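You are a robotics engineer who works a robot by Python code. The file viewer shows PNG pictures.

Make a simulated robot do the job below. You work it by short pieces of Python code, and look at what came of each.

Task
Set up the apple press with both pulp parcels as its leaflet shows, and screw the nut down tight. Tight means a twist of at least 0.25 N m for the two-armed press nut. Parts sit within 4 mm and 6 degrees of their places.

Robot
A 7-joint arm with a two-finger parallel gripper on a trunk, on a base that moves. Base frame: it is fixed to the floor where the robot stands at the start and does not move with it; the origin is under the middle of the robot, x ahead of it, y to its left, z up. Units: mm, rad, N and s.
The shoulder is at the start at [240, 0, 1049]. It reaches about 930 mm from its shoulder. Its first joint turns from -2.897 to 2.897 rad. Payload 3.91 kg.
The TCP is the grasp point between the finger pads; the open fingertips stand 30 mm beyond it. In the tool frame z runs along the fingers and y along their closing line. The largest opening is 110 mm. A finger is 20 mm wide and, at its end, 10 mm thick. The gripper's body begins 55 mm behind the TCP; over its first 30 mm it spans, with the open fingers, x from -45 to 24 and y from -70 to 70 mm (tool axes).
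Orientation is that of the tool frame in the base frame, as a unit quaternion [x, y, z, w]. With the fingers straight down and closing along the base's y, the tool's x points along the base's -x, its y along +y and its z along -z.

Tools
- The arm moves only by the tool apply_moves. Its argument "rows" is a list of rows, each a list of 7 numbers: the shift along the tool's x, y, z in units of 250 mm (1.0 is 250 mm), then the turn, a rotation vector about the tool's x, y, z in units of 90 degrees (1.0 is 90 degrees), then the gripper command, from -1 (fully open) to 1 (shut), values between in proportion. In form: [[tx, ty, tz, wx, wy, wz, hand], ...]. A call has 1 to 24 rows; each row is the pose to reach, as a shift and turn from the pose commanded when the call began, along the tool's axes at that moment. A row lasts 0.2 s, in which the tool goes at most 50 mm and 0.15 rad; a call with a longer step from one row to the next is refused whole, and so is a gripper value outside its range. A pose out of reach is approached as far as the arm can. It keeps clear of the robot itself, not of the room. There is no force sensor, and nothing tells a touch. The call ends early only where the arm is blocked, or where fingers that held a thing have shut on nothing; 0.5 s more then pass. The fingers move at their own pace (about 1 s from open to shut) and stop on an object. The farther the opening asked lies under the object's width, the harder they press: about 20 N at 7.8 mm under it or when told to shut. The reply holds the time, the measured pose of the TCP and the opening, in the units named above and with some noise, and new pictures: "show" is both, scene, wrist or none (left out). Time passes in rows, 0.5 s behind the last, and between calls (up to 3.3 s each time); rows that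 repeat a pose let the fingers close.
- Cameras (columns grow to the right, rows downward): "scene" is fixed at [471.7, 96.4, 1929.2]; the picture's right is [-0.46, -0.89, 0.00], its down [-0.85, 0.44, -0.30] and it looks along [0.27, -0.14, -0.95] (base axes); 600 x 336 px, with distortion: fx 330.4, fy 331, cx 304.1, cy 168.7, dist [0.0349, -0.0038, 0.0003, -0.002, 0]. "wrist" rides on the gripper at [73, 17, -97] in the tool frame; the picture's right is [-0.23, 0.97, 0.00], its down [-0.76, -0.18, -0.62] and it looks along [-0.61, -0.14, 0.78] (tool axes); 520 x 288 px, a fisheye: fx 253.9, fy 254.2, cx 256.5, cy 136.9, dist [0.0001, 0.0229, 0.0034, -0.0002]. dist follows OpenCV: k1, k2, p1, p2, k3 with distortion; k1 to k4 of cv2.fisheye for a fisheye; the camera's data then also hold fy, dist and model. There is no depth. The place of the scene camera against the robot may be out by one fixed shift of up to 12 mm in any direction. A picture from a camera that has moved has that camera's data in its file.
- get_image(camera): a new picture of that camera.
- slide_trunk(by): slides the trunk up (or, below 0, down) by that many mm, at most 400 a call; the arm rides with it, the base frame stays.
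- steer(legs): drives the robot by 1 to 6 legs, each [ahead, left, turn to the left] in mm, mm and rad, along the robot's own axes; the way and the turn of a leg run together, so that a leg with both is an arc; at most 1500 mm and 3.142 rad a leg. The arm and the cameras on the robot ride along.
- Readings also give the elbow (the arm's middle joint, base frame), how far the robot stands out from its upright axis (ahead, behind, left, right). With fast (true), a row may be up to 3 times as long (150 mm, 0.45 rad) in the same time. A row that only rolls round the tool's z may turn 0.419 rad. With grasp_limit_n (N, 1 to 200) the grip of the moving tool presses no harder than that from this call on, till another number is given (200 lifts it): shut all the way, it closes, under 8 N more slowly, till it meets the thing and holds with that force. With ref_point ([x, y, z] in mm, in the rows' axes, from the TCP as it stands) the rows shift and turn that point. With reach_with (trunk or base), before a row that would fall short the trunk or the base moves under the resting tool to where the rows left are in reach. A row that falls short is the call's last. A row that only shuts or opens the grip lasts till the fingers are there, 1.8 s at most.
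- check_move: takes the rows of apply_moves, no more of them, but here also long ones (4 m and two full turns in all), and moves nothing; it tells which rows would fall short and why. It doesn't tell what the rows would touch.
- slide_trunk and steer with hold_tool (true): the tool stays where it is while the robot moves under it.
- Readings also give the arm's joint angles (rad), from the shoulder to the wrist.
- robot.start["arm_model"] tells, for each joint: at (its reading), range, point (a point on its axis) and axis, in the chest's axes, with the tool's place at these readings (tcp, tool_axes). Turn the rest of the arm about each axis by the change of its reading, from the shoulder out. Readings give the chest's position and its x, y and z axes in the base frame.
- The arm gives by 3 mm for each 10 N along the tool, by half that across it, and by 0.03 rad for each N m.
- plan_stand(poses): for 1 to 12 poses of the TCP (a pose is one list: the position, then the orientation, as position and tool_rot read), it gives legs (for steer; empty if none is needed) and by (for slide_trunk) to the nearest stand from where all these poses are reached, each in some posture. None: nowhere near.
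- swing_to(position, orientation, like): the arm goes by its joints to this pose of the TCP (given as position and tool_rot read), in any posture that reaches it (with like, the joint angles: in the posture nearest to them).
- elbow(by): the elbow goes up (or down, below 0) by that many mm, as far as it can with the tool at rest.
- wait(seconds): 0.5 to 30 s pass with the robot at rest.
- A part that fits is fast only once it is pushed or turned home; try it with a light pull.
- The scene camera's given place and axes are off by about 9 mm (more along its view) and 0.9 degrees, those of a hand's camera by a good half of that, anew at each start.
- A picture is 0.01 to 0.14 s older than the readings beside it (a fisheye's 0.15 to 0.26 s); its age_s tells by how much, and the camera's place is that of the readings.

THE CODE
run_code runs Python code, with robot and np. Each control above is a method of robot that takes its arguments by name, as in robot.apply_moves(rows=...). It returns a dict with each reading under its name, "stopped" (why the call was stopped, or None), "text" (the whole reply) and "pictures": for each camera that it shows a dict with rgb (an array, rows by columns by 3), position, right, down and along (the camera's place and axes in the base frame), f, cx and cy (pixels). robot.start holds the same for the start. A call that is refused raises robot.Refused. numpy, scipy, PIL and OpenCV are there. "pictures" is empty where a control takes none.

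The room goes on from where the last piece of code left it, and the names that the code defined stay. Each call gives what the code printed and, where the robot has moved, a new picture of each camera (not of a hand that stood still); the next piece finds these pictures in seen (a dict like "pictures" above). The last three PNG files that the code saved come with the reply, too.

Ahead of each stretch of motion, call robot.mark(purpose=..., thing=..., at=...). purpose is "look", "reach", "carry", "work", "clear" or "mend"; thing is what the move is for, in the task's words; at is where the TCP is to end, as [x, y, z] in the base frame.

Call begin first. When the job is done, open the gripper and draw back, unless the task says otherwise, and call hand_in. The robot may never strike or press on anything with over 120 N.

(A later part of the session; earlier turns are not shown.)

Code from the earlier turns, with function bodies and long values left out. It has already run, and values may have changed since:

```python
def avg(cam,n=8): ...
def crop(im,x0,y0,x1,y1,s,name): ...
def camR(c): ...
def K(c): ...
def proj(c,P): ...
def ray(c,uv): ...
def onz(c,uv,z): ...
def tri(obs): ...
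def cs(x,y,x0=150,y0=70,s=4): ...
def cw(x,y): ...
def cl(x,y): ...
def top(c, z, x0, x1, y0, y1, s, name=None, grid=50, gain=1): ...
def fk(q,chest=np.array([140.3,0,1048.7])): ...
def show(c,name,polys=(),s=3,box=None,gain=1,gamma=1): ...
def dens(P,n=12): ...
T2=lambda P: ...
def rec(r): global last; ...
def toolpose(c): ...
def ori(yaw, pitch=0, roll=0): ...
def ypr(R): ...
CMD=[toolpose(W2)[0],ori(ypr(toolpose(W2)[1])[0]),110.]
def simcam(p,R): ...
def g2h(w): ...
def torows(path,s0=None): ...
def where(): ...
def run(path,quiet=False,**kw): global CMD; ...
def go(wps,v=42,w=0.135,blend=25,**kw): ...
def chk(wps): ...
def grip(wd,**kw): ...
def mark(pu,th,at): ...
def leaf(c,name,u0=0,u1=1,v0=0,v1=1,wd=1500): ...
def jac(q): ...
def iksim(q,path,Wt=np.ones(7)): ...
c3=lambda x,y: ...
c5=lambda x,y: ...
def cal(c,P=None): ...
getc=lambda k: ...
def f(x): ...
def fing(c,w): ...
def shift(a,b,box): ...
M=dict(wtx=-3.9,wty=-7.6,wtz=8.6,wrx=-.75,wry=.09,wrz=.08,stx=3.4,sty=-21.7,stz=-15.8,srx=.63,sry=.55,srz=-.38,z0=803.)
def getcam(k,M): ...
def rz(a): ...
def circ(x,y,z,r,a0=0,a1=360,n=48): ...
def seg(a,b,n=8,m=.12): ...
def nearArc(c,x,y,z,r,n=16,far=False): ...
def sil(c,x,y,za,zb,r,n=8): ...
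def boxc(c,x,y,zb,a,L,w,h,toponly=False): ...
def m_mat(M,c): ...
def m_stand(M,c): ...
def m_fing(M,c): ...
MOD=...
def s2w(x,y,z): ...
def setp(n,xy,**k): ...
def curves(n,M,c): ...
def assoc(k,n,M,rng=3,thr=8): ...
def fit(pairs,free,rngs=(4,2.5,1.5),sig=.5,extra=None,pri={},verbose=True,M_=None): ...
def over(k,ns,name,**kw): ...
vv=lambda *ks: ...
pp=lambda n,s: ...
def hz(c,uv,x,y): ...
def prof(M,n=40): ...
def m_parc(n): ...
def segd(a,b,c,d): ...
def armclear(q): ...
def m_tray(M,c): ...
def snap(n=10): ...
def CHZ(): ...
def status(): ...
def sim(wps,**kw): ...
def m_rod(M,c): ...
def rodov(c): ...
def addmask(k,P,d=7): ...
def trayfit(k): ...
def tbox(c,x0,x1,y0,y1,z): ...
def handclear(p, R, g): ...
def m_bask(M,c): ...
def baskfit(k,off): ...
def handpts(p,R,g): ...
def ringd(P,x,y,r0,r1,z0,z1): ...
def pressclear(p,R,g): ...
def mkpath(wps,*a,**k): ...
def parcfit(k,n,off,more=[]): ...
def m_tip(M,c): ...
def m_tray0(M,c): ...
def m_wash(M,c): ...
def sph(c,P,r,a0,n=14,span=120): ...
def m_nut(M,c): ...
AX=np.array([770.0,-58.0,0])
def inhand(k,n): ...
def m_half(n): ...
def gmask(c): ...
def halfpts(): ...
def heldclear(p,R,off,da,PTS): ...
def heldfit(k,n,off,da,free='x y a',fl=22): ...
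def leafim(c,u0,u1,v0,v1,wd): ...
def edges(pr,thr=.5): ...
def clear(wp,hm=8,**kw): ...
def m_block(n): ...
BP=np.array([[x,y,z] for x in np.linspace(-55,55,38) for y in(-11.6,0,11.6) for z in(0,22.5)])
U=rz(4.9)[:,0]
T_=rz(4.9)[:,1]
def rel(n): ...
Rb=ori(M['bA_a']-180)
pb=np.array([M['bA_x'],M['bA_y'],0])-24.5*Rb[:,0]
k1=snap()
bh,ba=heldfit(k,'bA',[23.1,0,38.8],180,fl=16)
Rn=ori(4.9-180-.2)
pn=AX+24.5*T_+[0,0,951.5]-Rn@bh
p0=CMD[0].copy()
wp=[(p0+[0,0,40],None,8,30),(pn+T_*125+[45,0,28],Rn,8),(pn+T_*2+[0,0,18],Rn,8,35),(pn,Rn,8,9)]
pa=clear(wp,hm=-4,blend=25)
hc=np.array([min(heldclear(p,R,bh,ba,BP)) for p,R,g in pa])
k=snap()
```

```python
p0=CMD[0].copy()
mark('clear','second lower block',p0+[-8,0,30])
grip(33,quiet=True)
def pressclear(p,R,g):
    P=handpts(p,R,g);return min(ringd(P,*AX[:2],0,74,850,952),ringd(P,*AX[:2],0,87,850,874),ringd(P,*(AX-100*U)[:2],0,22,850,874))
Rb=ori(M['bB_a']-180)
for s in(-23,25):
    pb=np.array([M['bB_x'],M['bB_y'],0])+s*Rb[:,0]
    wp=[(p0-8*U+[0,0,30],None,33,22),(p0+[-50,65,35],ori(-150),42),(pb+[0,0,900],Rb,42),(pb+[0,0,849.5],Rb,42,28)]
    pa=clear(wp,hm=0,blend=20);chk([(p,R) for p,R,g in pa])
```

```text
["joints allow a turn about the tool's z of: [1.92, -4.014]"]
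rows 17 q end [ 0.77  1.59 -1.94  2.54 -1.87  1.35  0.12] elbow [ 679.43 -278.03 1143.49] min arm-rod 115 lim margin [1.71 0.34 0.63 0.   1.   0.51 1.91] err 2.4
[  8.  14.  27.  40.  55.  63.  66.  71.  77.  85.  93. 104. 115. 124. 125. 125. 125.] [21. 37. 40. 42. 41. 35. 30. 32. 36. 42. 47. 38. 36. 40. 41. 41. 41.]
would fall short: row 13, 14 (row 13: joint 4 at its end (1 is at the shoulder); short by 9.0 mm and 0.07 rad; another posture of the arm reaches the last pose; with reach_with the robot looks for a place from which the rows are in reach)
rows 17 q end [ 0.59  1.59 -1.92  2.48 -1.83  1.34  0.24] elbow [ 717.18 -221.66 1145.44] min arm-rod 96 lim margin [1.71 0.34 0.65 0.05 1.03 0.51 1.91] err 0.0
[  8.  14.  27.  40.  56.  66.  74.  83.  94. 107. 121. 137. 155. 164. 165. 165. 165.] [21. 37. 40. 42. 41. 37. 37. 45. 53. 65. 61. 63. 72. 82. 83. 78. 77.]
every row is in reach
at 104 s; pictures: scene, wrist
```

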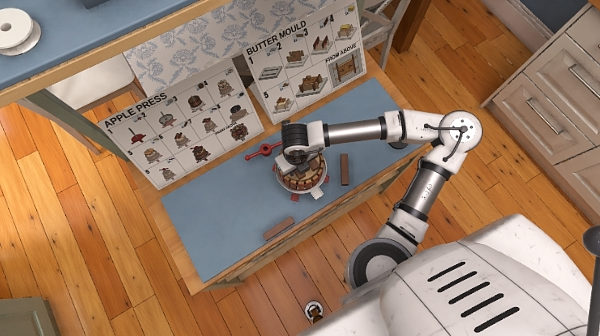

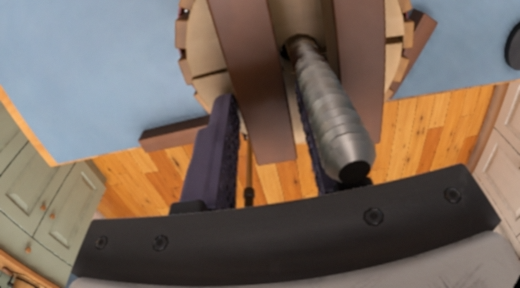

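```python
wp=[(p0-8*U+[0,0,34],None,33,24),(p0+[-40,80,35],ori(-150),42),(pb+[0,0,895],Rb,42),(pb+[0,0,849.5],Rb,42,28)]
pa=clear(wp,hm=0,blend=15,eout=(.5,.12,.01));print([np.round(p-p0) for p,R,g in pa[:4]])
mark('reach','first upper block',pb+[0,0,849.5])
run(pa,quiet=True);k1=snap()
fit({k1:['bB']},pp('bB','x y a'),rngs=(6,4,2,1.5));o,da=inhand(k1,'bB')
over(k1,['bB','mat'],'a.png');status();over('S%d'%k1,['bD','bA'],'b.png',s=10,box=(260,125,345,210));
```

```text
rows 18 q end [ 0.59  1.6  -1.92  2.48 -1.83  1.34  0.24] elbow [ 717.44 -221.19 1146.93] min arm-rod 97 lim margin [1.71 0.33 0.65 0.05 1.03 0.51 1.91] err 0.0
[  8.  13.  26.  43.  62.  71.  76.  84.  95. 108. 122. 137. 153. 163. 165. 165. 165. 165.] [22. 40. 43. 43. 43. 41. 40. 47. 55. 66. 60. 61. 70. 82. 83. 78. 77. 77.]
[array([-3., -0., 14.]), array([-9.,  4., 32.]), array([-19.,  26.,  34.]), array([-28.,  50.,  35.])]
["joints allow a turn about the tool's z of: [2.967, -3.316]"]
view 46 pose [631.32 118.51 849.71] [-84.06   0.19  -0.12] -cmd [0.8  0.94 0.21]
bB_x=632.28±0.12 bB_y=92.09±0.12 bB_a=95.60±0.24
46/bB:17,0.21
bB in tool [-26.25  -1.86  38.82] rel angle 179.66
t 107.9 tcp [630.9 118.9 849.5] ypr [-84.     0.17  -0.15] err [0.37 1.33 0.  ] [-0.15 -0.17  0.02] w 42.3 
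 q [0.579, 1.609, -1.918, 2.478, -1.826, 1.333, 0.251] elbow [722.8, -220.2, 1148.0] trunk [-663.0, 20.0]
at 108 s; pictures: scene, wrist, a.png, b.png
```

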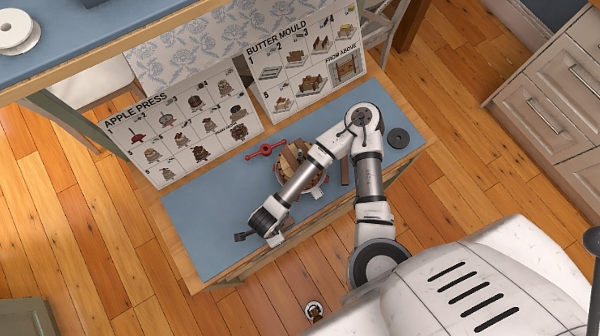

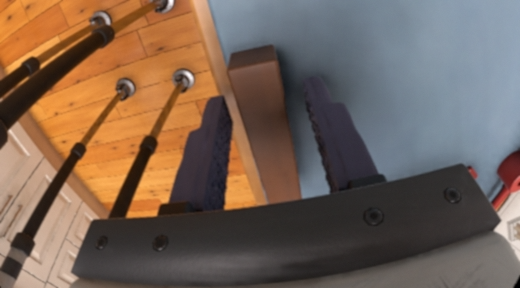

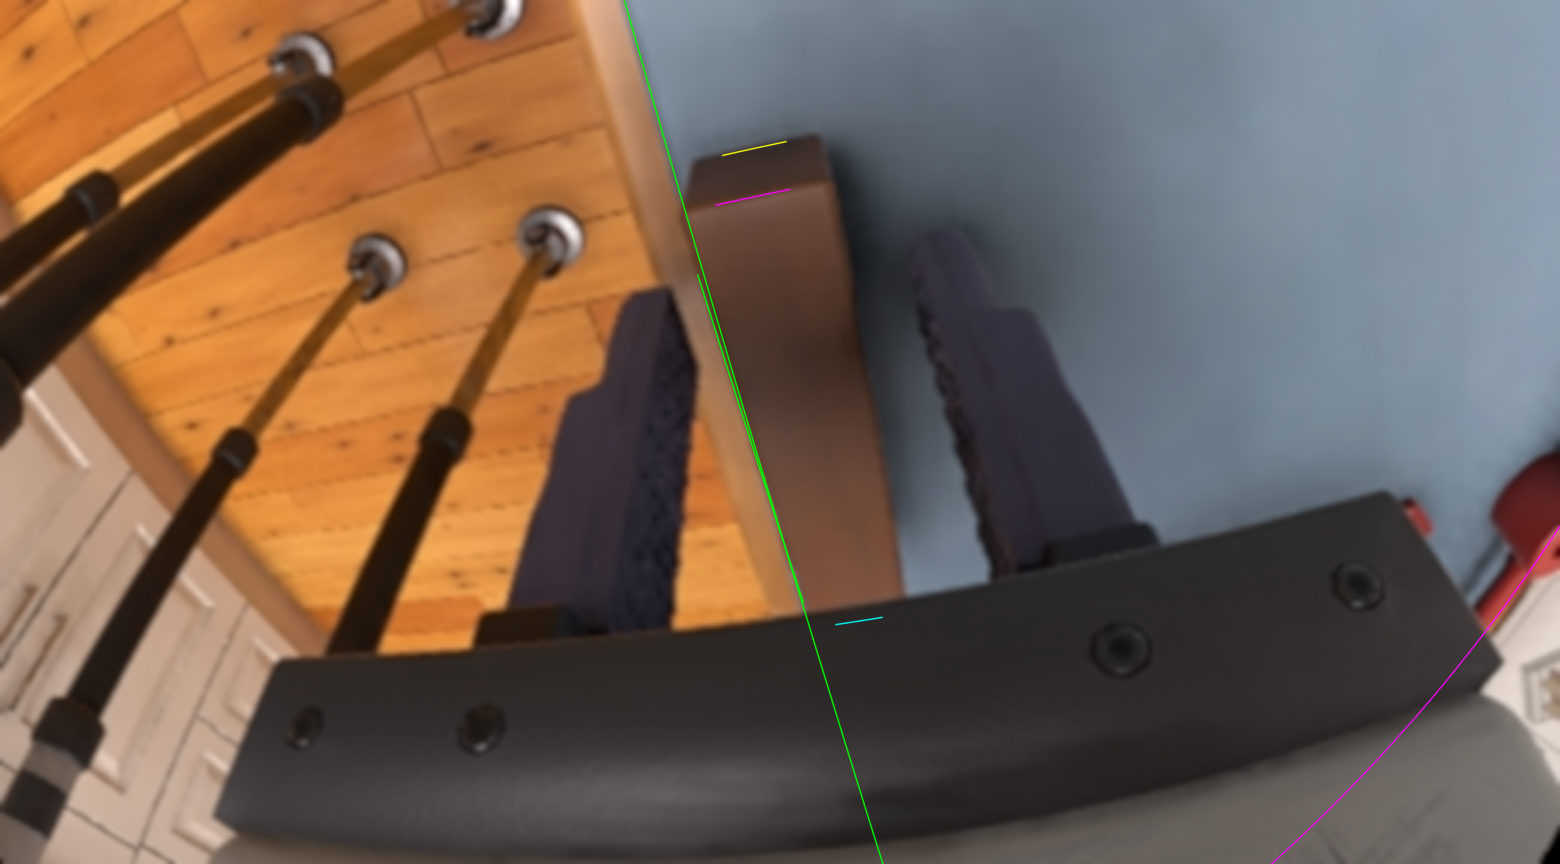

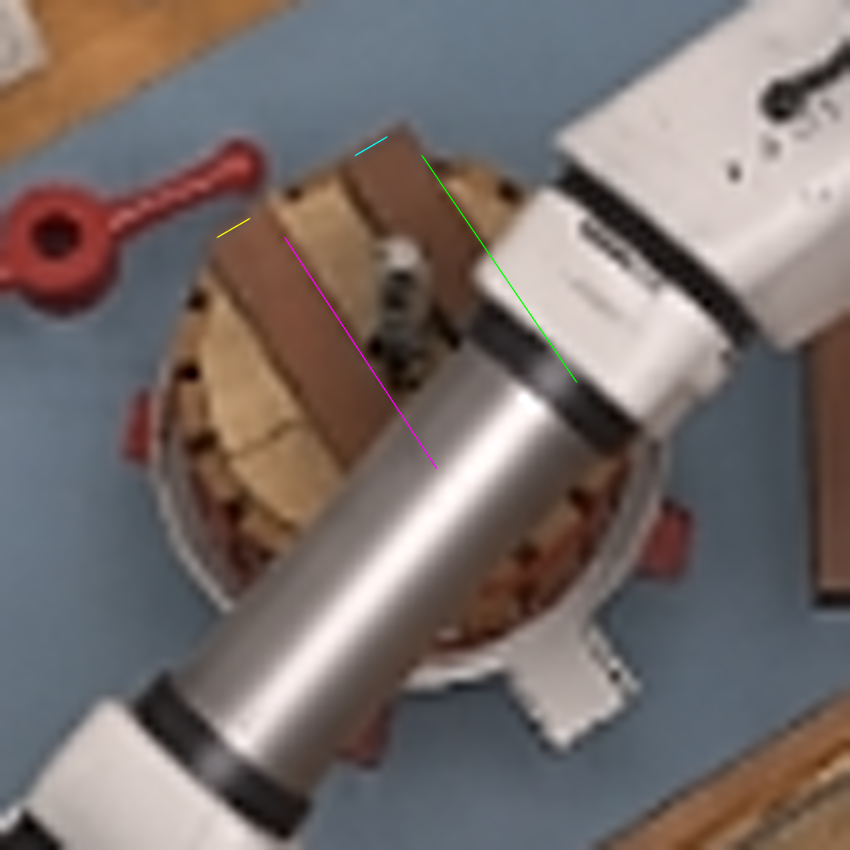

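```python
grip(8,quiet=True);print(last['gripper_width']);k=snap()
bh,ba=heldfit(k,'bB',[-26.2,0,38.8],180,fl=16)
Rn=ori(4.9-90);pn=AX-24.5*U+[0,0,974.2]-Rn@bh-.6*T_;p0=CMD[0].copy()
wp=[(p0+[8,2,40],None,8,30),(pn-U*35+T_*110+[0,0,22],Rn,8),(pn-U*6+T_*3+[0,0,17],Rn,8,35),(pn+[0,0,6],Rn,8,12),(pn,Rn,8,9)]
pa=clear(wp,hm=3,blend=25);hc=np.array([min(*heldclear(p,R,bh,ba,BP),ringd(p+R@bh+BP@rz(95).T,*AX[:2],0,66,900,974.5)+1e-3) for p,R,g in pa]);print(np.round(hc))
assert 20<last['gripper_width']<26 and hc[:-5].min()>8
mark('carry','first upper block',pn)
run(pa);k=snap();addmask(k,np.r_[circ(*AX[:2],950,8),circ(*AX[:2],1037,8)])
heldfit(k,'bB',bh,ba,fl=16)
rel('bB');over(k,['bB','bA','bD','tip'],'a.png');over('S%d'%k,['bD','bA','bB'],'b.png',s=10,box=(260,125,345,210));
```

```text
["joints allow a turn about the tool's z of: [2.967, -3.316]"]
23.2
view 47 pose [631.35 118.55 849.74] [-84.09   0.18  -0.12] -cmd [0.83 0.98 0.24]
bB_x=633.94±0.12 bB_y=92.14±0.13 bB_a=95.09±0.23
47/bB:15,0.30
bB in tool [-26.41  -0.22  38.8 ] rel angle 179.19
rows 12 q end [ 1.14  1.72 -1.42  2.32 -1.36  1.58 -0.46] elbow [ 580.38 -357.   1207.77] min arm-rod 107 lim margin [1.73 0.36 0.7  0.08 1.09 0.41 2.54] err 0.0
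[163. 156. 138. 120. 106.  95.  69.  44.  16.   9.   9.   9.] [83. 76. 71. 87. 77. 70. 53. 49. 46. 37. 32. 31.]
[65. 56. 44. 32. 20. 20. 20. 18. 11.  5.  1.  0.]
["joints allow a turn about the tool's z of: [3.491, -2.443]"]
t 111.5 tcp [ 743.4  -34.3 1016.2] ypr [-84.73   0.08   0.08] err [-0.2   0.05  3.2 ] [-0.08  0.08  0.37] w 23.2 
 q [1.134, 1.714, -1.407, 2.32, -1.354, 1.592, -0.461] elbow [581.1, -357.3, 1206.4] trunk [-663.0, 20.0]
view 48 pose [ 743.7   -33.68 1015.4 ] [-84.81   0.05   0.04] -cmd [0.1  0.67 2.4 ]
bB_x=745.60±0.13 bB_y=-60.05±0.12 bB_a=95.05±0.25
48/bB:15,0.36
bB in tool [-26.4   -0.48  38.8 ] rel angle 179.85
bB along -24.5 across 0.0 z 976.6 angle 0.1
at 112 s; pictures: scene, wrist, a.png, b.png
```

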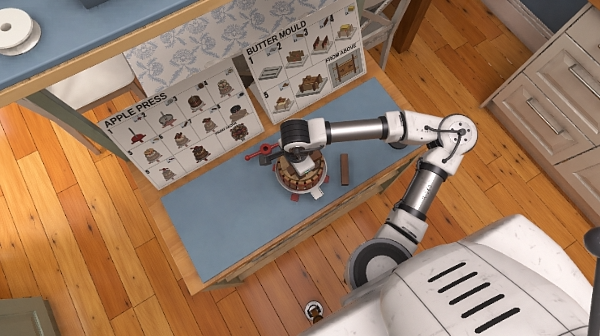

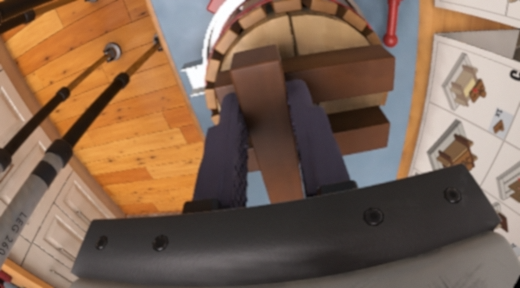

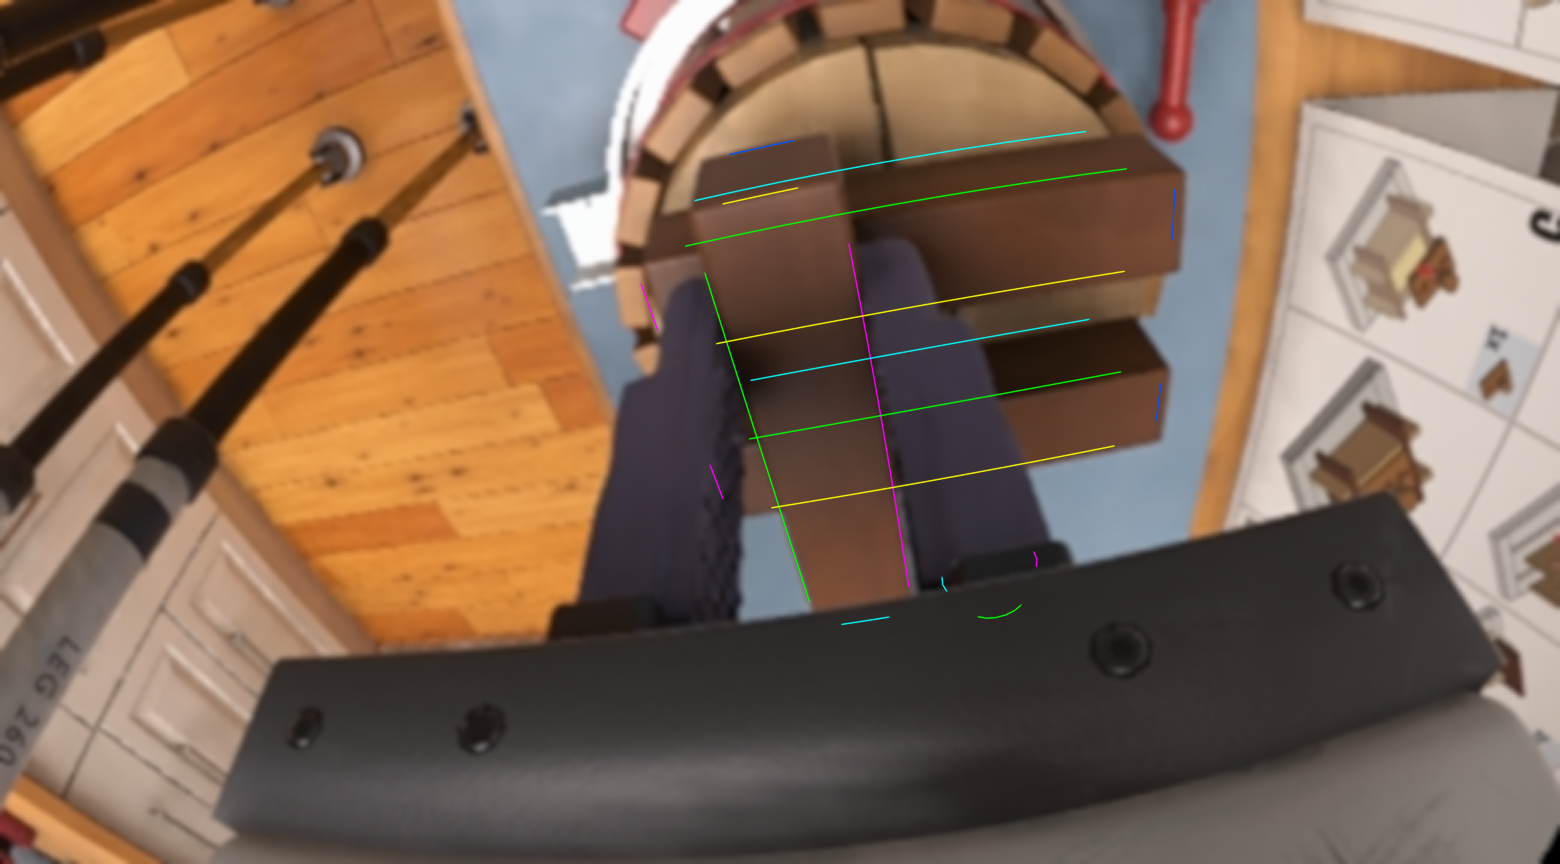

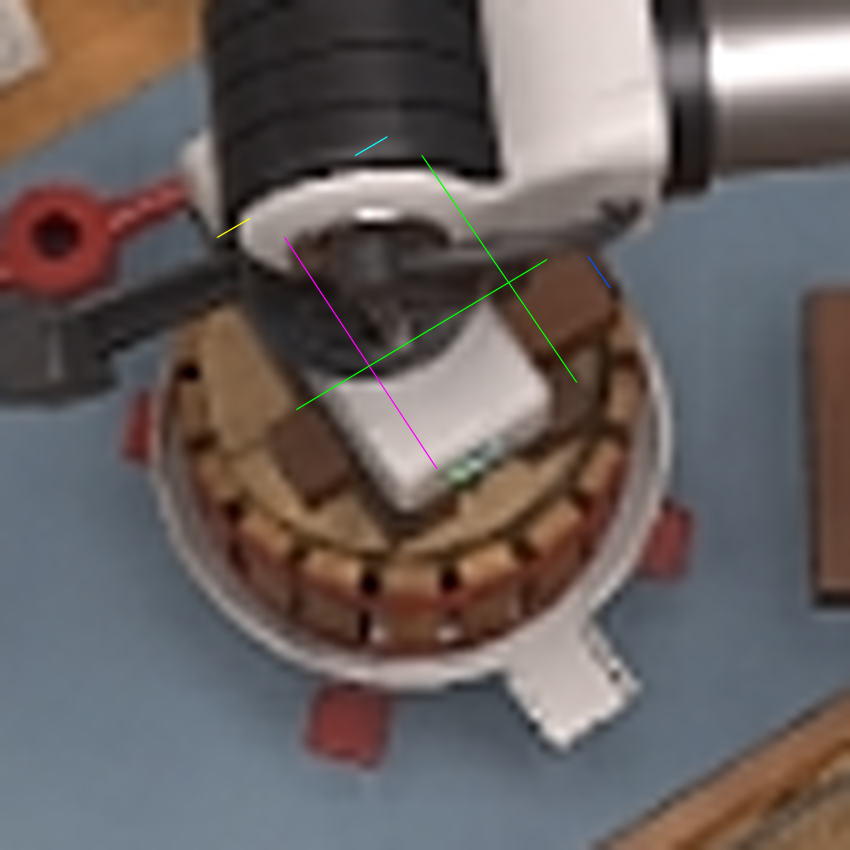

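```python
p0=CMD[0]+[0,0,2]
mark('clear','first upper block',p0+[0,5,75])
run([(p0,CMD[1],8),(p0,CMD[1],33)],quiet=True)
def pressclear(p,R,g):
    P=handpts(p,R,g);return min(ringd(P,*AX[:2],0,74,850,952),ringd(P,*AX[:2],0,87,850,874),ringd(P,*(AX-100*U)[:2],0,22,850,874))
def stackclear(p,R,g,top=1000): return ringd(handpts(p,R,g),*AX[:2],0,66,850,top)
Rb=ori(M['bC_a']);pb=np.array([M['bC_x'],M['bC_y'],0])-24.5*Rb[:,0]
wp=[(p0+3*T_+[0,0,26],None,33,24),(p0+[-8,0,80],ori(-80),33),(pb+[0,40,1085],ori(-45),42),(pb+[0,-3,950],Rb,42),(pb+[0,0,880],Rb,42),(pb+[0,0,849.5],Rb,42,28)]
pa=clear(wp,hm=5,blend=25,eout=(.5,.12,.01));sc=np.array([stackclear(*p) for p in pa]);print(np.round(sc));assert sc[2:].min()>10
mark('reach','second upper block',pb+[0,0,849.5])
run(pa,quiet=True);k1=snap()
fit({k1:['bC']},pp('bC','x y a'),rngs=(6,4,2,1.5));o,da=inhand(k1,'bC')
over(k1,['bC','mat'],'a.png');status();over('S%d'%k1,['bD','bA','bB'],'b.png',s=10,box=(260,125,345,210));
```

```text
["joints allow a turn about the tool's z of: [3.491, -2.443]"]
rows 16 q end [ 1.61  1.26 -1.7   2.22 -1.89  1.65 -2.05] elbow [ 420.23 -392.54 1035.89] min arm-rod 158 lim margin [1.25 0.39 0.86 0.26 0.97 0.13 0.96] err 0.0
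[ 9. 11. 21. 20. 26. 45. 69. 84. 77. 81. 90. 90. 89. 89. 89. 89.] [ 47.  79. 109. 110. 108. 106. 103.  82.  51.  43.  46.  24.  23.  23.  23.  23.]
[ 0. 31. 61. 62. 60. 58. 56. 42. 38. 42. 32. 32. 31. 31. 31. 31.]
["joints allow a turn about the tool's z of: [5.236, -1.047]"]
view 49 pose [ 732.32 -210.41  849.47] [-27.16   0.23  -0.13] -cmd [-0.18  0.27 -0.03]
bC_x=709.75±0.18 bC_y=-198.67±0.11 bC_a=-27.08±0.16
49/bC:21,0.17
bC in tool [25.59  0.06 38.39] rel angle 0.07
t 115.8 tcp [ 731.9 -210.2  849.3] ypr [-27.18   0.2   -0.17] err [-0.59  0.48 -0.2 ] [ 0.06 -0.25  0.06] w 42.1 
 q [1.576, 1.468, -1.796, 2.229, -1.794, 1.454, -1.99] elbow [434.1, -405.7, 1103.2] trunk [-663.0, 20.0]
at 116 s; pictures: scene, wrist, a.png, b.png
```

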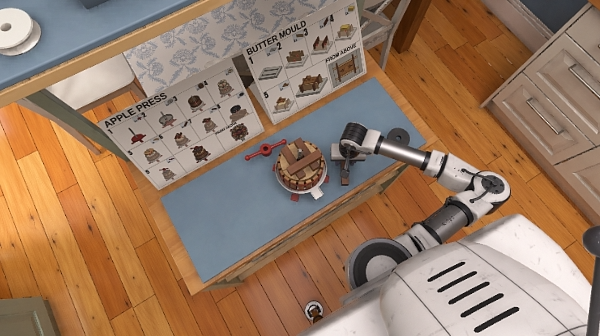

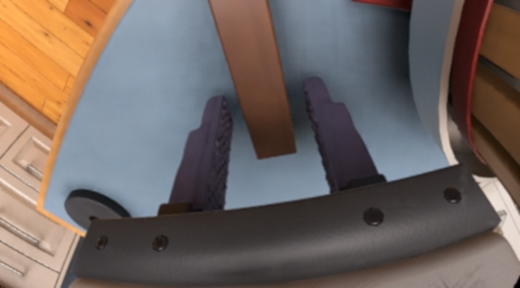

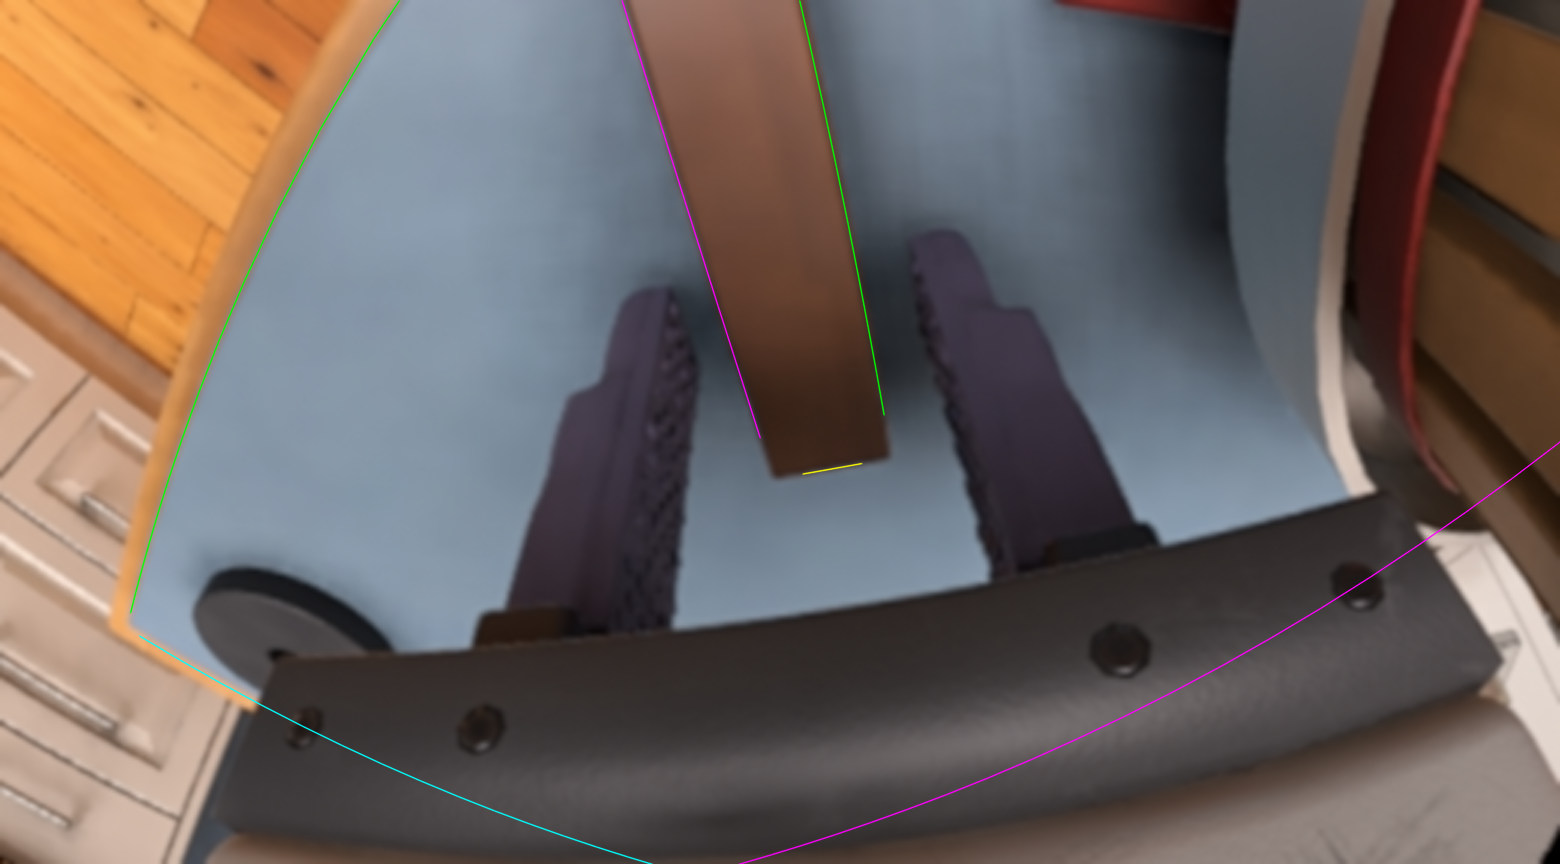

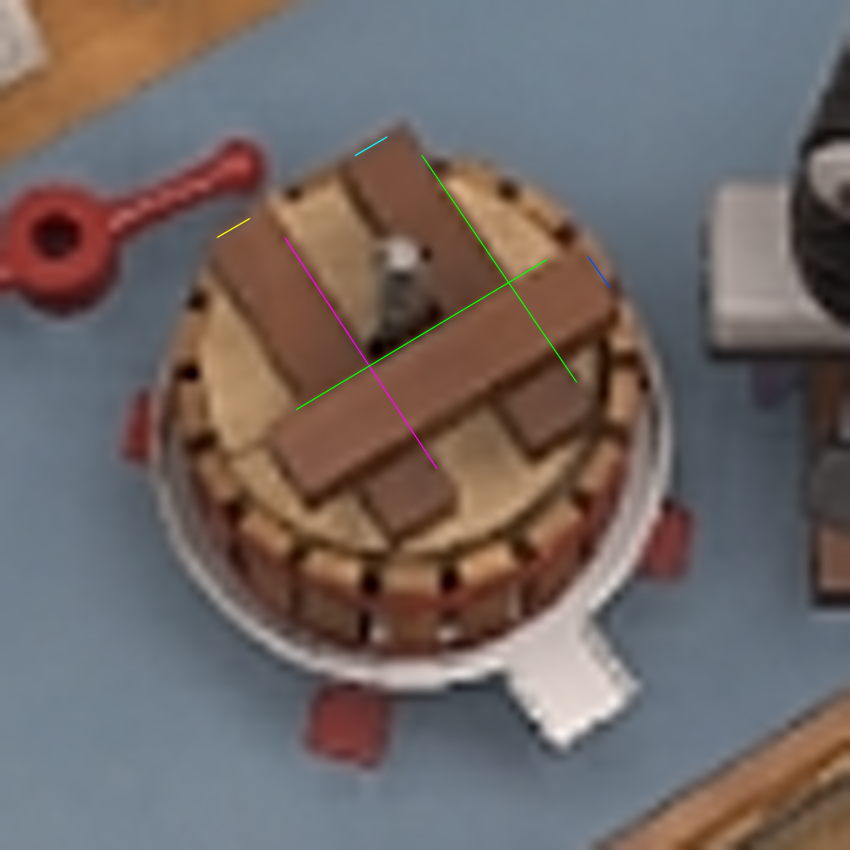

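```python
grip(8,quiet=True);print(last['gripper_width']);k=snap()
bh,ba=heldfit(k,'bC',[25.4,0,38.4],0,fl=16)
Rn=ori(4.9-90-.2);pn=AX+24.2*U+[0,0,975.8]-Rn@bh;p0=CMD[0].copy()
wp=[(p0+[0,-3,60],None,8,32),(p0+[30,5,190],ori(-50),8),(pn+U*20-T_*55+[0,0,30],Rn,8),(pn+U*4-T_*2+[0,0,20],Rn,8,32),(pn+[0,0,6],Rn,8,12),(pn,Rn,8,9)]
pa=clear(wp,hm=3,blend=25);hc=np.array([min(*heldclear(p,R,bh,ba,BP),ringd(p+R@bh+BP@rz(ypr(R)[0]).T,*AX[:2],0,66,900,976)+1e-3) for p,R,g in pa]);print(np.round(hc),[round((p+R@bh)[2]) for p,R,g in pa])
assert 20<last['gripper_width']<26 and hc[:-5].min()>8
mark('carry','second upper block',pn)
run(pa);k=snap();addmask(k,np.r_[circ(*AX[:2],970,8),circ(*AX[:2],1037,8)])
heldfit(k,'bC',bh,ba,fl=16)
rel('bC');over(k,['bC','bB','tip'],'a.png');over('S%d'%k,['bC','bB'],'b.png',s=10,box=(260,125,345,210));
```

```text
["joints allow a turn about the tool's z of: [5.236, -1.047]"]
23.0
view 50 pose [ 732.31 -210.44  849.34] [-27.16   0.22  -0.13] -cmd [-0.18  0.24 -0.16]
bC_x=710.60±0.18 bC_y=-199.47±0.12 bC_a=-27.11±0.24
50/bC:14,0.13
bC in tool [24.48 -0.23 38.4 ] rel angle 0.04
rows 16 q end [ 1.17  1.78 -1.48  2.15 -1.35  1.53 -0.67] elbow [ 567.51 -360.39 1225.57] min arm-rod 162 lim margin [1.28 0.37 0.81 0.32 1.11 0.35 1.01] err 0.0
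[90. 91. 88. 83. 81. 86. 78. 78. 79. 74. 56. 29. 11.  8.  8.  8.] [24. 25. 39. 59. 65. 76. 72. 67. 64. 62. 60. 55. 48. 38. 33. 32.]
[55. 57. 54. 49. 41. 31. 26. 27. 18. 12. 20. 14.  8.  5.  1.  0.] [829, 859, 894, 932, 970, 998, 1002, 1003, 1004, 1005, 1004, 999, 991, 981, 977, 976]
["joints allow a turn about the tool's z of: [3.665, -2.269]"]
t 120.1 tcp [ 796.8  -79.6 1015.2] ypr [-85.22   0.17  -0.16] err [0.45 0.71 1.  ] [-0.16 -0.17  0.08] w 23.0 
 q [1.173, 1.782, -1.48, 2.149, -1.346, 1.531, -0.674] elbow [568.8, -359.3, 1226.2] trunk [-663.0, 20.0]
view 51 pose [ 796.87  -80.05 1014.9 ] [-85.2    0.1   -0.07] -cmd [0.52 0.26 0.69]
bC_x=794.58±0.12 bC_y=-55.82±0.20 bC_a=-85.21±0.26
51/bC:10,0.12
bC in tool [24.41 -0.31 38.4 ] rel angle -0.01
bC along 24.7 across 0.1 z 976.5 angle -0.1
at 120 s; pictures: scene, wrist, a.png, b.png
```

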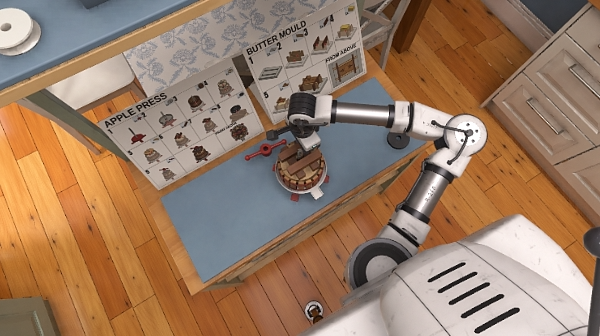

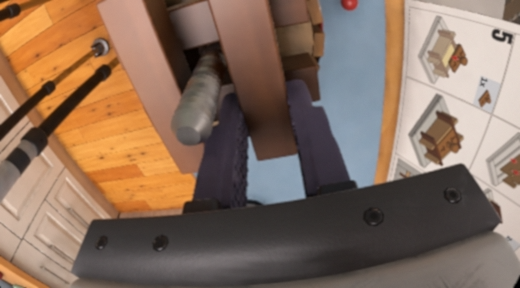

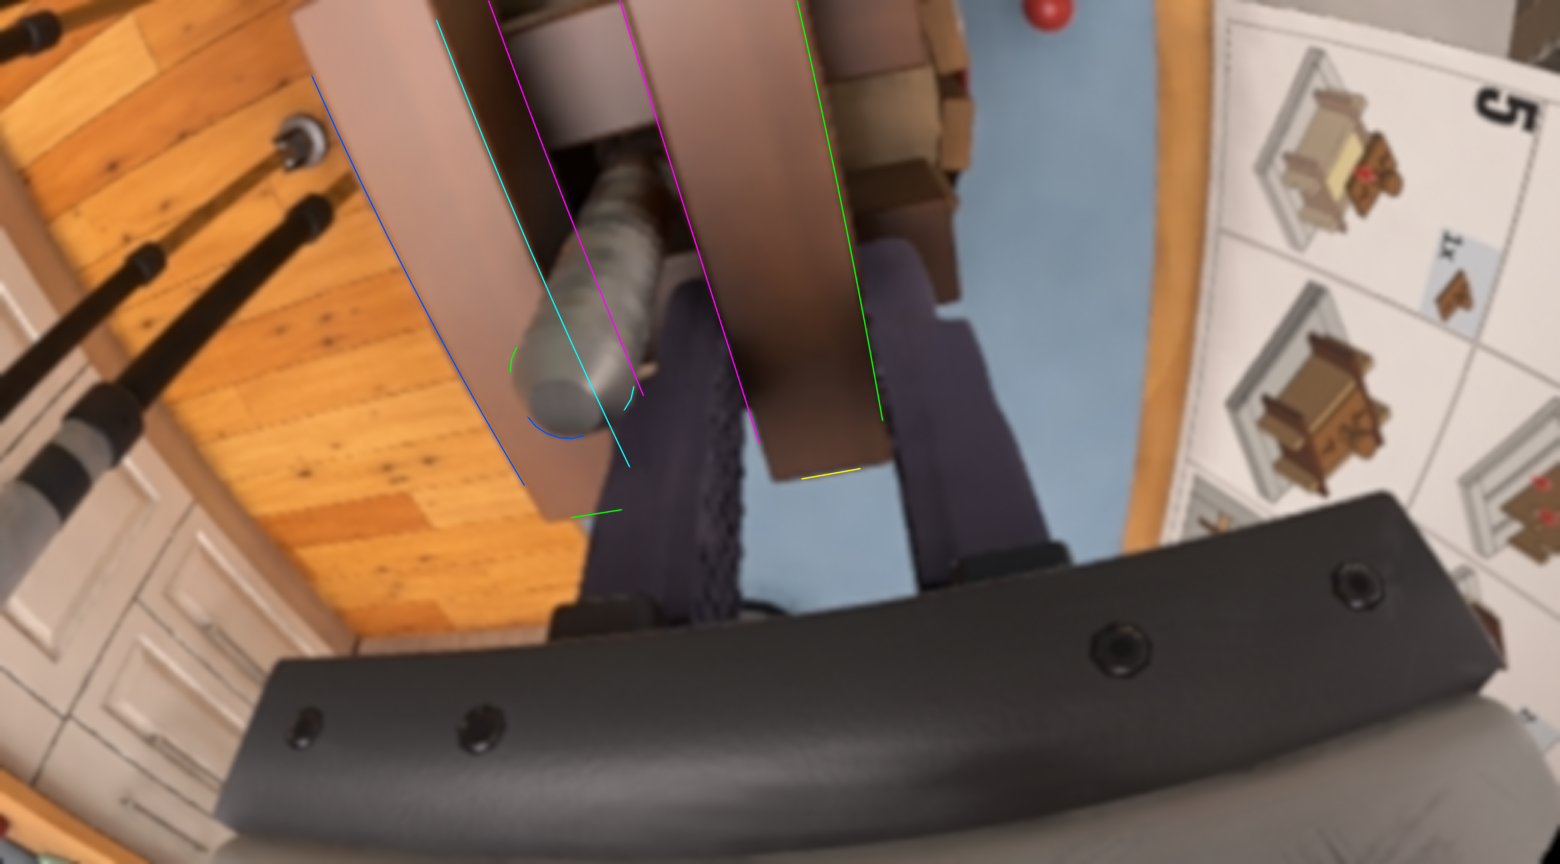

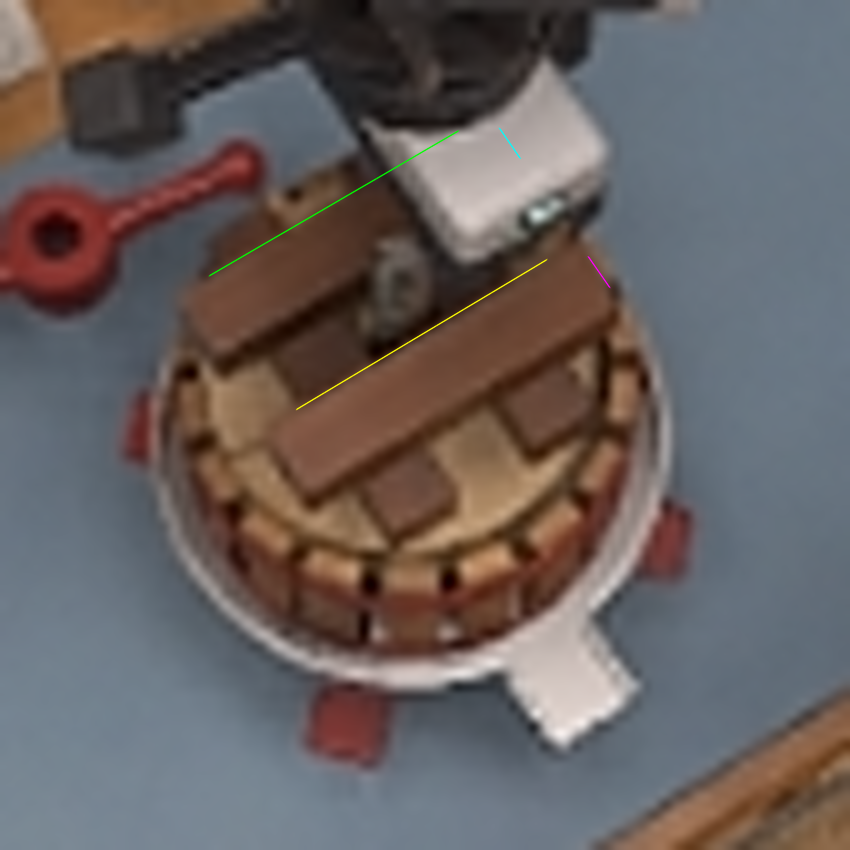

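```python
p0=CMD[0].copy()
mark('clear','second upper block',p0+[0,-5,35])
grip(33,quiet=True)
Rw=ori(-85.1);pw=np.array([M['w_x'],M['w_y'],0])
wp=[(p0-4*T_+[0,0,36],None,33,24),(p0+[-5,-110,30],Rw,70),(pw+[0,0,885],Rw,96),(pw+[0,0,843.5],Rw,96,26)]
pa=clear(wp,hm=5,blend=20,eout=(.5,.12,.01));sc=np.array([stackclear(*p) for p in pa]);print(np.round(sc));assert sc[2:].min()>10
mark('reach','washer',pw+[0,0,843.5])
run(pa,quiet=True);k1=snap()
def m_wash(M,c):
    x,y,z=M['w_x'],M['w_y'],M['z0']+M.get('w_z',0);near=c['model']=='fisheye'
    return [nearArc(c,x,y,z+M['w_h'],M['w_R'],24,True),nearArc(c,x,y,z,M['w_R'],16),(circ(x,y,z+M['w_h'],M['w_r'],n=24),near)]
MOD['wash']=m_wash
fit({k1:['wash']},pp('w','x y'),rngs=(6,4,2,1.5));o,da=inhand(k1,'w')
over(k1,['wash','mat'],'a.png');status();over('S%d'%k1,['bD','bA','bB','bC'],'b.png',s=10,box=(260,125,345,210));
```

```text
["joints allow a turn about the tool's z of: [3.665, -2.269]"]
rows 16 q end [ 1.75  1.49 -1.76  1.77 -1.69  1.4  -1.62] elbow [ 369.59 -408.4  1113.62] min arm-rod 198 lim margin [1.11 0.35 0.8  0.43 1.17 0.4  1.38] err 0.0
[  8.  16.  51.  82.  78.  78.  93. 119. 150. 182. 215. 243. 246. 246. 246. 246.] [ 46.  65.  66.  69.  84. 102. 122. 112. 114. 129. 152. 177. 180. 175. 175. 174.]
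[  0.  17.  18.  38.  73.  94.  78.  79.  97. 124. 157. 185. 188. 188. 188. 188.]
["joints allow a turn about the tool's z of: [4.887, -1.396]"]
view 52 pose [ 725.63 -430.53  844.68] [-84.99  -0.19   0.08] -cmd [ 0.82 -0.05  1.18]
w_x=724.14±0.10 w_y=-431.37±0.08
52/wash:57,0.64
w in tool [-0.82 -1.51 33.7 ] rel angle 84.99
t 124.6 tcp [ 725.5 -430.3  844.2] ypr [-85.06  -0.16  -0.01] err [0.7  0.18 0.7 ] [0.16 0.01 0.04] w 96.4 
 q [1.747, 1.492, -1.756, 1.765, -1.682, 1.407, -1.625] elbow [369.1, -406.9, 1109.7] trunk [-663.0, 20.0]
at 125 s; pictures: scene, wrist, a.png, b.png
```

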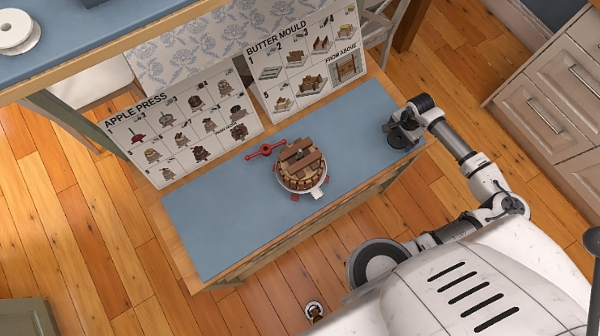

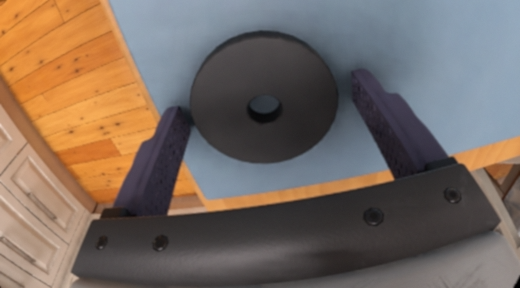

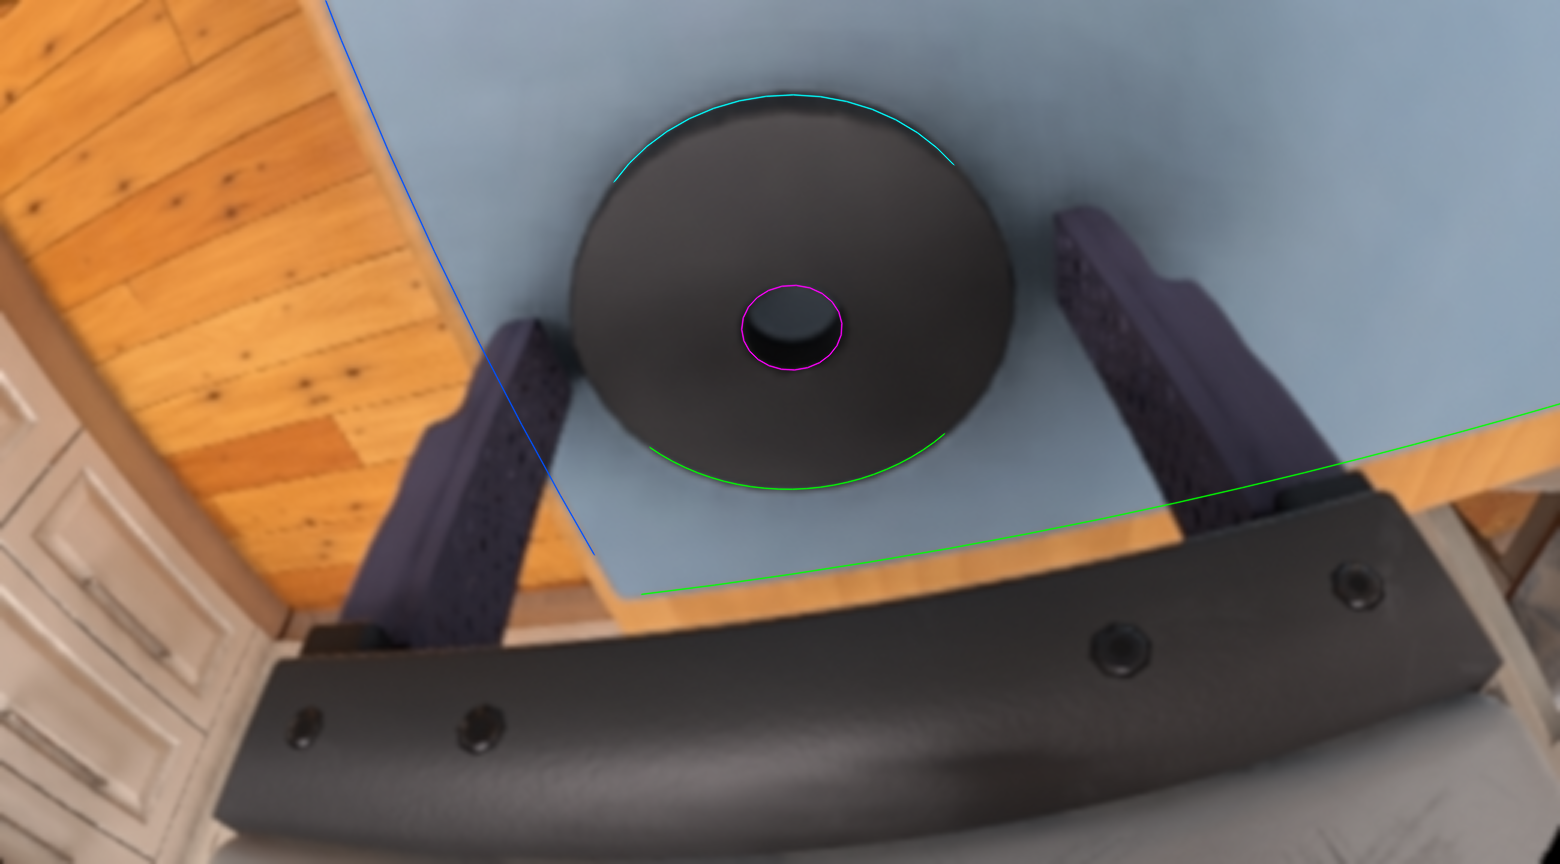

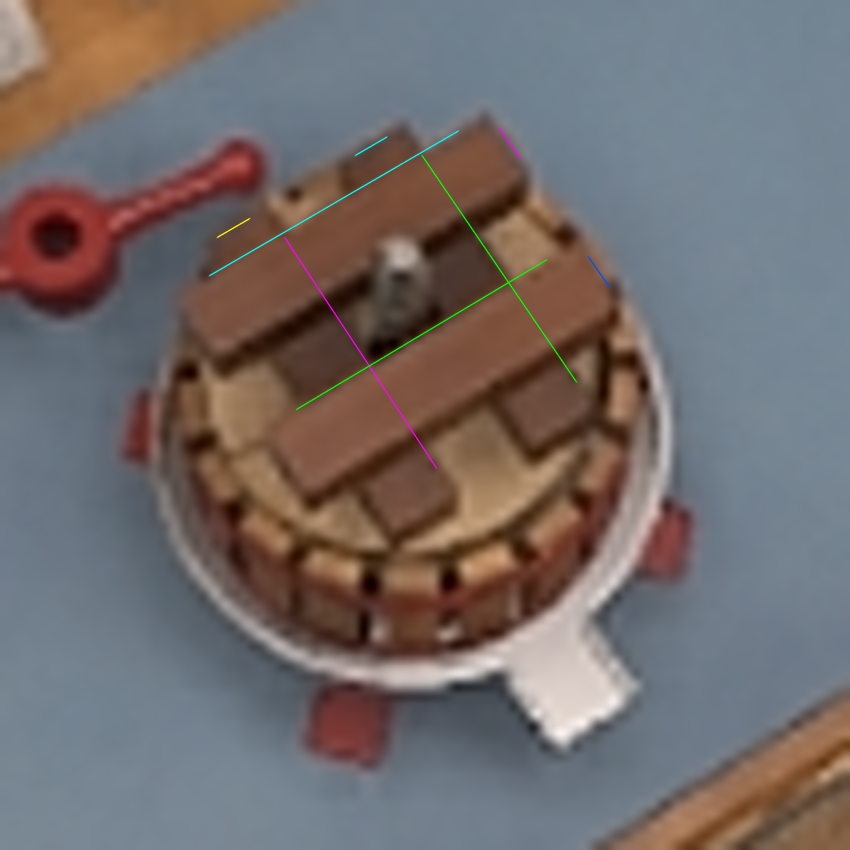

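```python
pg=CMD[0]+[-1,-.3,-.8]
run([(pg,Rw,60),(pg,Rw,60)],quiet=True);print(last['gripper_width']);k=snap()
zt=getcam(k,M)['tp'][2]-M['z0']
wh,_=heldfit(k,'w',[-.5,0,zt],0,'x y R r h',fl=22)
assert 74<last['gripper_width']<84
pn=AX+[0,0,1041]-Rw@wh+[-.5,-.3,0]
wp=[(pg+[0,5,35],None,60,28),(pn-T_*110+[-15,0,14],Rw,60),(pn+[0,0,12],Rw,60,35),(pn,Rw,60,8)]
pa=clear(wp,hm=3,blend=20)
mark('carry','washer',pn-[0,0,41])
run(pa);k=snap();heldfit(k,'w',wh,0,'x y',fl=22);rel('w');over(k,['w' and 'wash','bC','bB','tip'],'a.png',s=6,box=(150,0,380,180),gamma=.7);
```

```text
["joints allow a turn about the tool's z of: [4.887, -1.396]"]
78.4
view 53 pose [ 724.28 -431.29  843.49] [-85.07  -0.2    0.05] -cmd [ 0.48 -0.51  0.79]
Traceback (most recent call last):
  File "code16", line 107, in fit
    A=[a for a in (assoc(k,n,MM,rng) for k,ns in pairs.items() for n in ns) if a and a[2].any()]
                  ^^^^^^^^^^^^^^^^^^^^^^^^^^^^^^^^^^^^^^^^^^^^^^^^^^^^^^^^^
  File "code16", line 107, in <genexpr>
    A=[a for a in (assoc(k,n,MM,rng) for k,ns in pairs.items() for n in ns) if a and a[2].any()]
                   ~~~~~^^^^^^^^^^^^
  File "code16", line 83, in assoc
    c=getcam(k,M);cv=curves(n,M,c)
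                     ~~~~~~^^^^^^^
  File "code16", line 81, in curves
    return [(q if isinstance(q,tuple) else (q,True)) for q in MOD[n](M,c)]
                                                              ~~~^^^
KeyError: 'w'
at 126 s; pictures: scene, wrist
```

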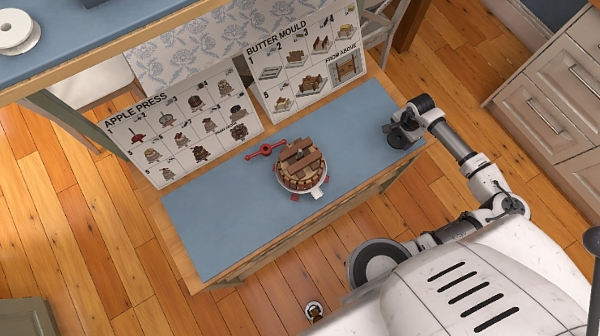

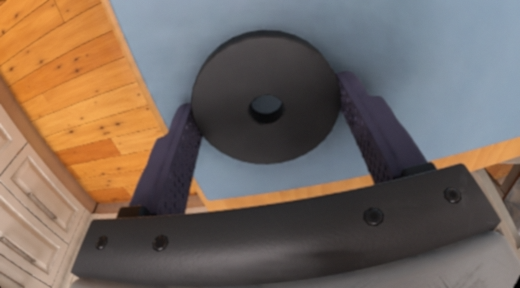

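```python
MOD['w']=m_wash;MOD['n']=m_nut
wh,_=heldfit(k,'w',[-.5,0,zt],0,'x y R r h',fl=22)
assert 74<last['gripper_width']<84
pn=AX+[0,0,1041]-Rw@wh+[-.5,-.3,0]
wp=[(pg+[0,5,35],None,60,28),(pn-T_*120+[-15,0,14],Rw,60),(pn+[0,0,12],Rw,60,35),(pn,Rw,60,8)]
pa=clear(wp,hm=3,blend=20)
mark('carry','washer',pn-[0,0,41])
run(pa);k=snap();heldfit(k,'w',wh,0,'x y',fl=22);rel('w');over(k,['w','bC','bB','tip'],'a.png',s=6,box=(150,0,380,180),gamma=.7);
```

```text
w_x=724.23±0.09 w_y=-431.48±0.44 w_R=39.85±0.38 w_r=8.89±0.11 w_h=10.78±0.81
53/w:60,0.11
w in tool [-0.3  -0.03 32.52] rel angle 0.0
rows 16 q end [ 1.19  1.89 -1.35  2.19 -1.18  1.56 -0.62] elbow [ 557.59 -351.06 1270.75] min arm-rod 241 lim margin [1.1  0.26 0.83 0.38 1.2  0.36 1.39] err 0.0
[244. 231. 200. 169. 138. 112.  97.  96. 109.  91.  60.  34.  26.  24.  23.  22.] [178. 166. 140. 123. 118. 127. 121. 105. 104. 108. 105. 104. 103.  96.  92.  92.]
["joints allow a turn about the tool's z of: [1.222, -2.443]"]
t 129.1 tcp [ 768.5  -58.1 1072.6] ypr [-85.06  -0.01   0.16] err [-1.01 -0.1  -0.92] [-0.01  0.16  0.04] w 78.4 
 q [1.19, 1.894, -1.346, 2.19, -1.178, 1.559, -0.623] elbow [554.8, -352.6, 1267.9] trunk [-663.0, 20.0]
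view 54 pose [ 768.76  -58.05 1073.48] [-85.05   0.     0.07] -cmd [-0.74 -0.05 -0.04]
w_x=768.74±0.10 w_y=-58.36±0.06
54/w:55,0.17
w in tool [-0.31 -0.01 32.52] rel angle 0.0
w along -1.3 across -0.3 z 1041.0 angle 0.1
at 129 s; pictures: scene, wrist, a.png
```

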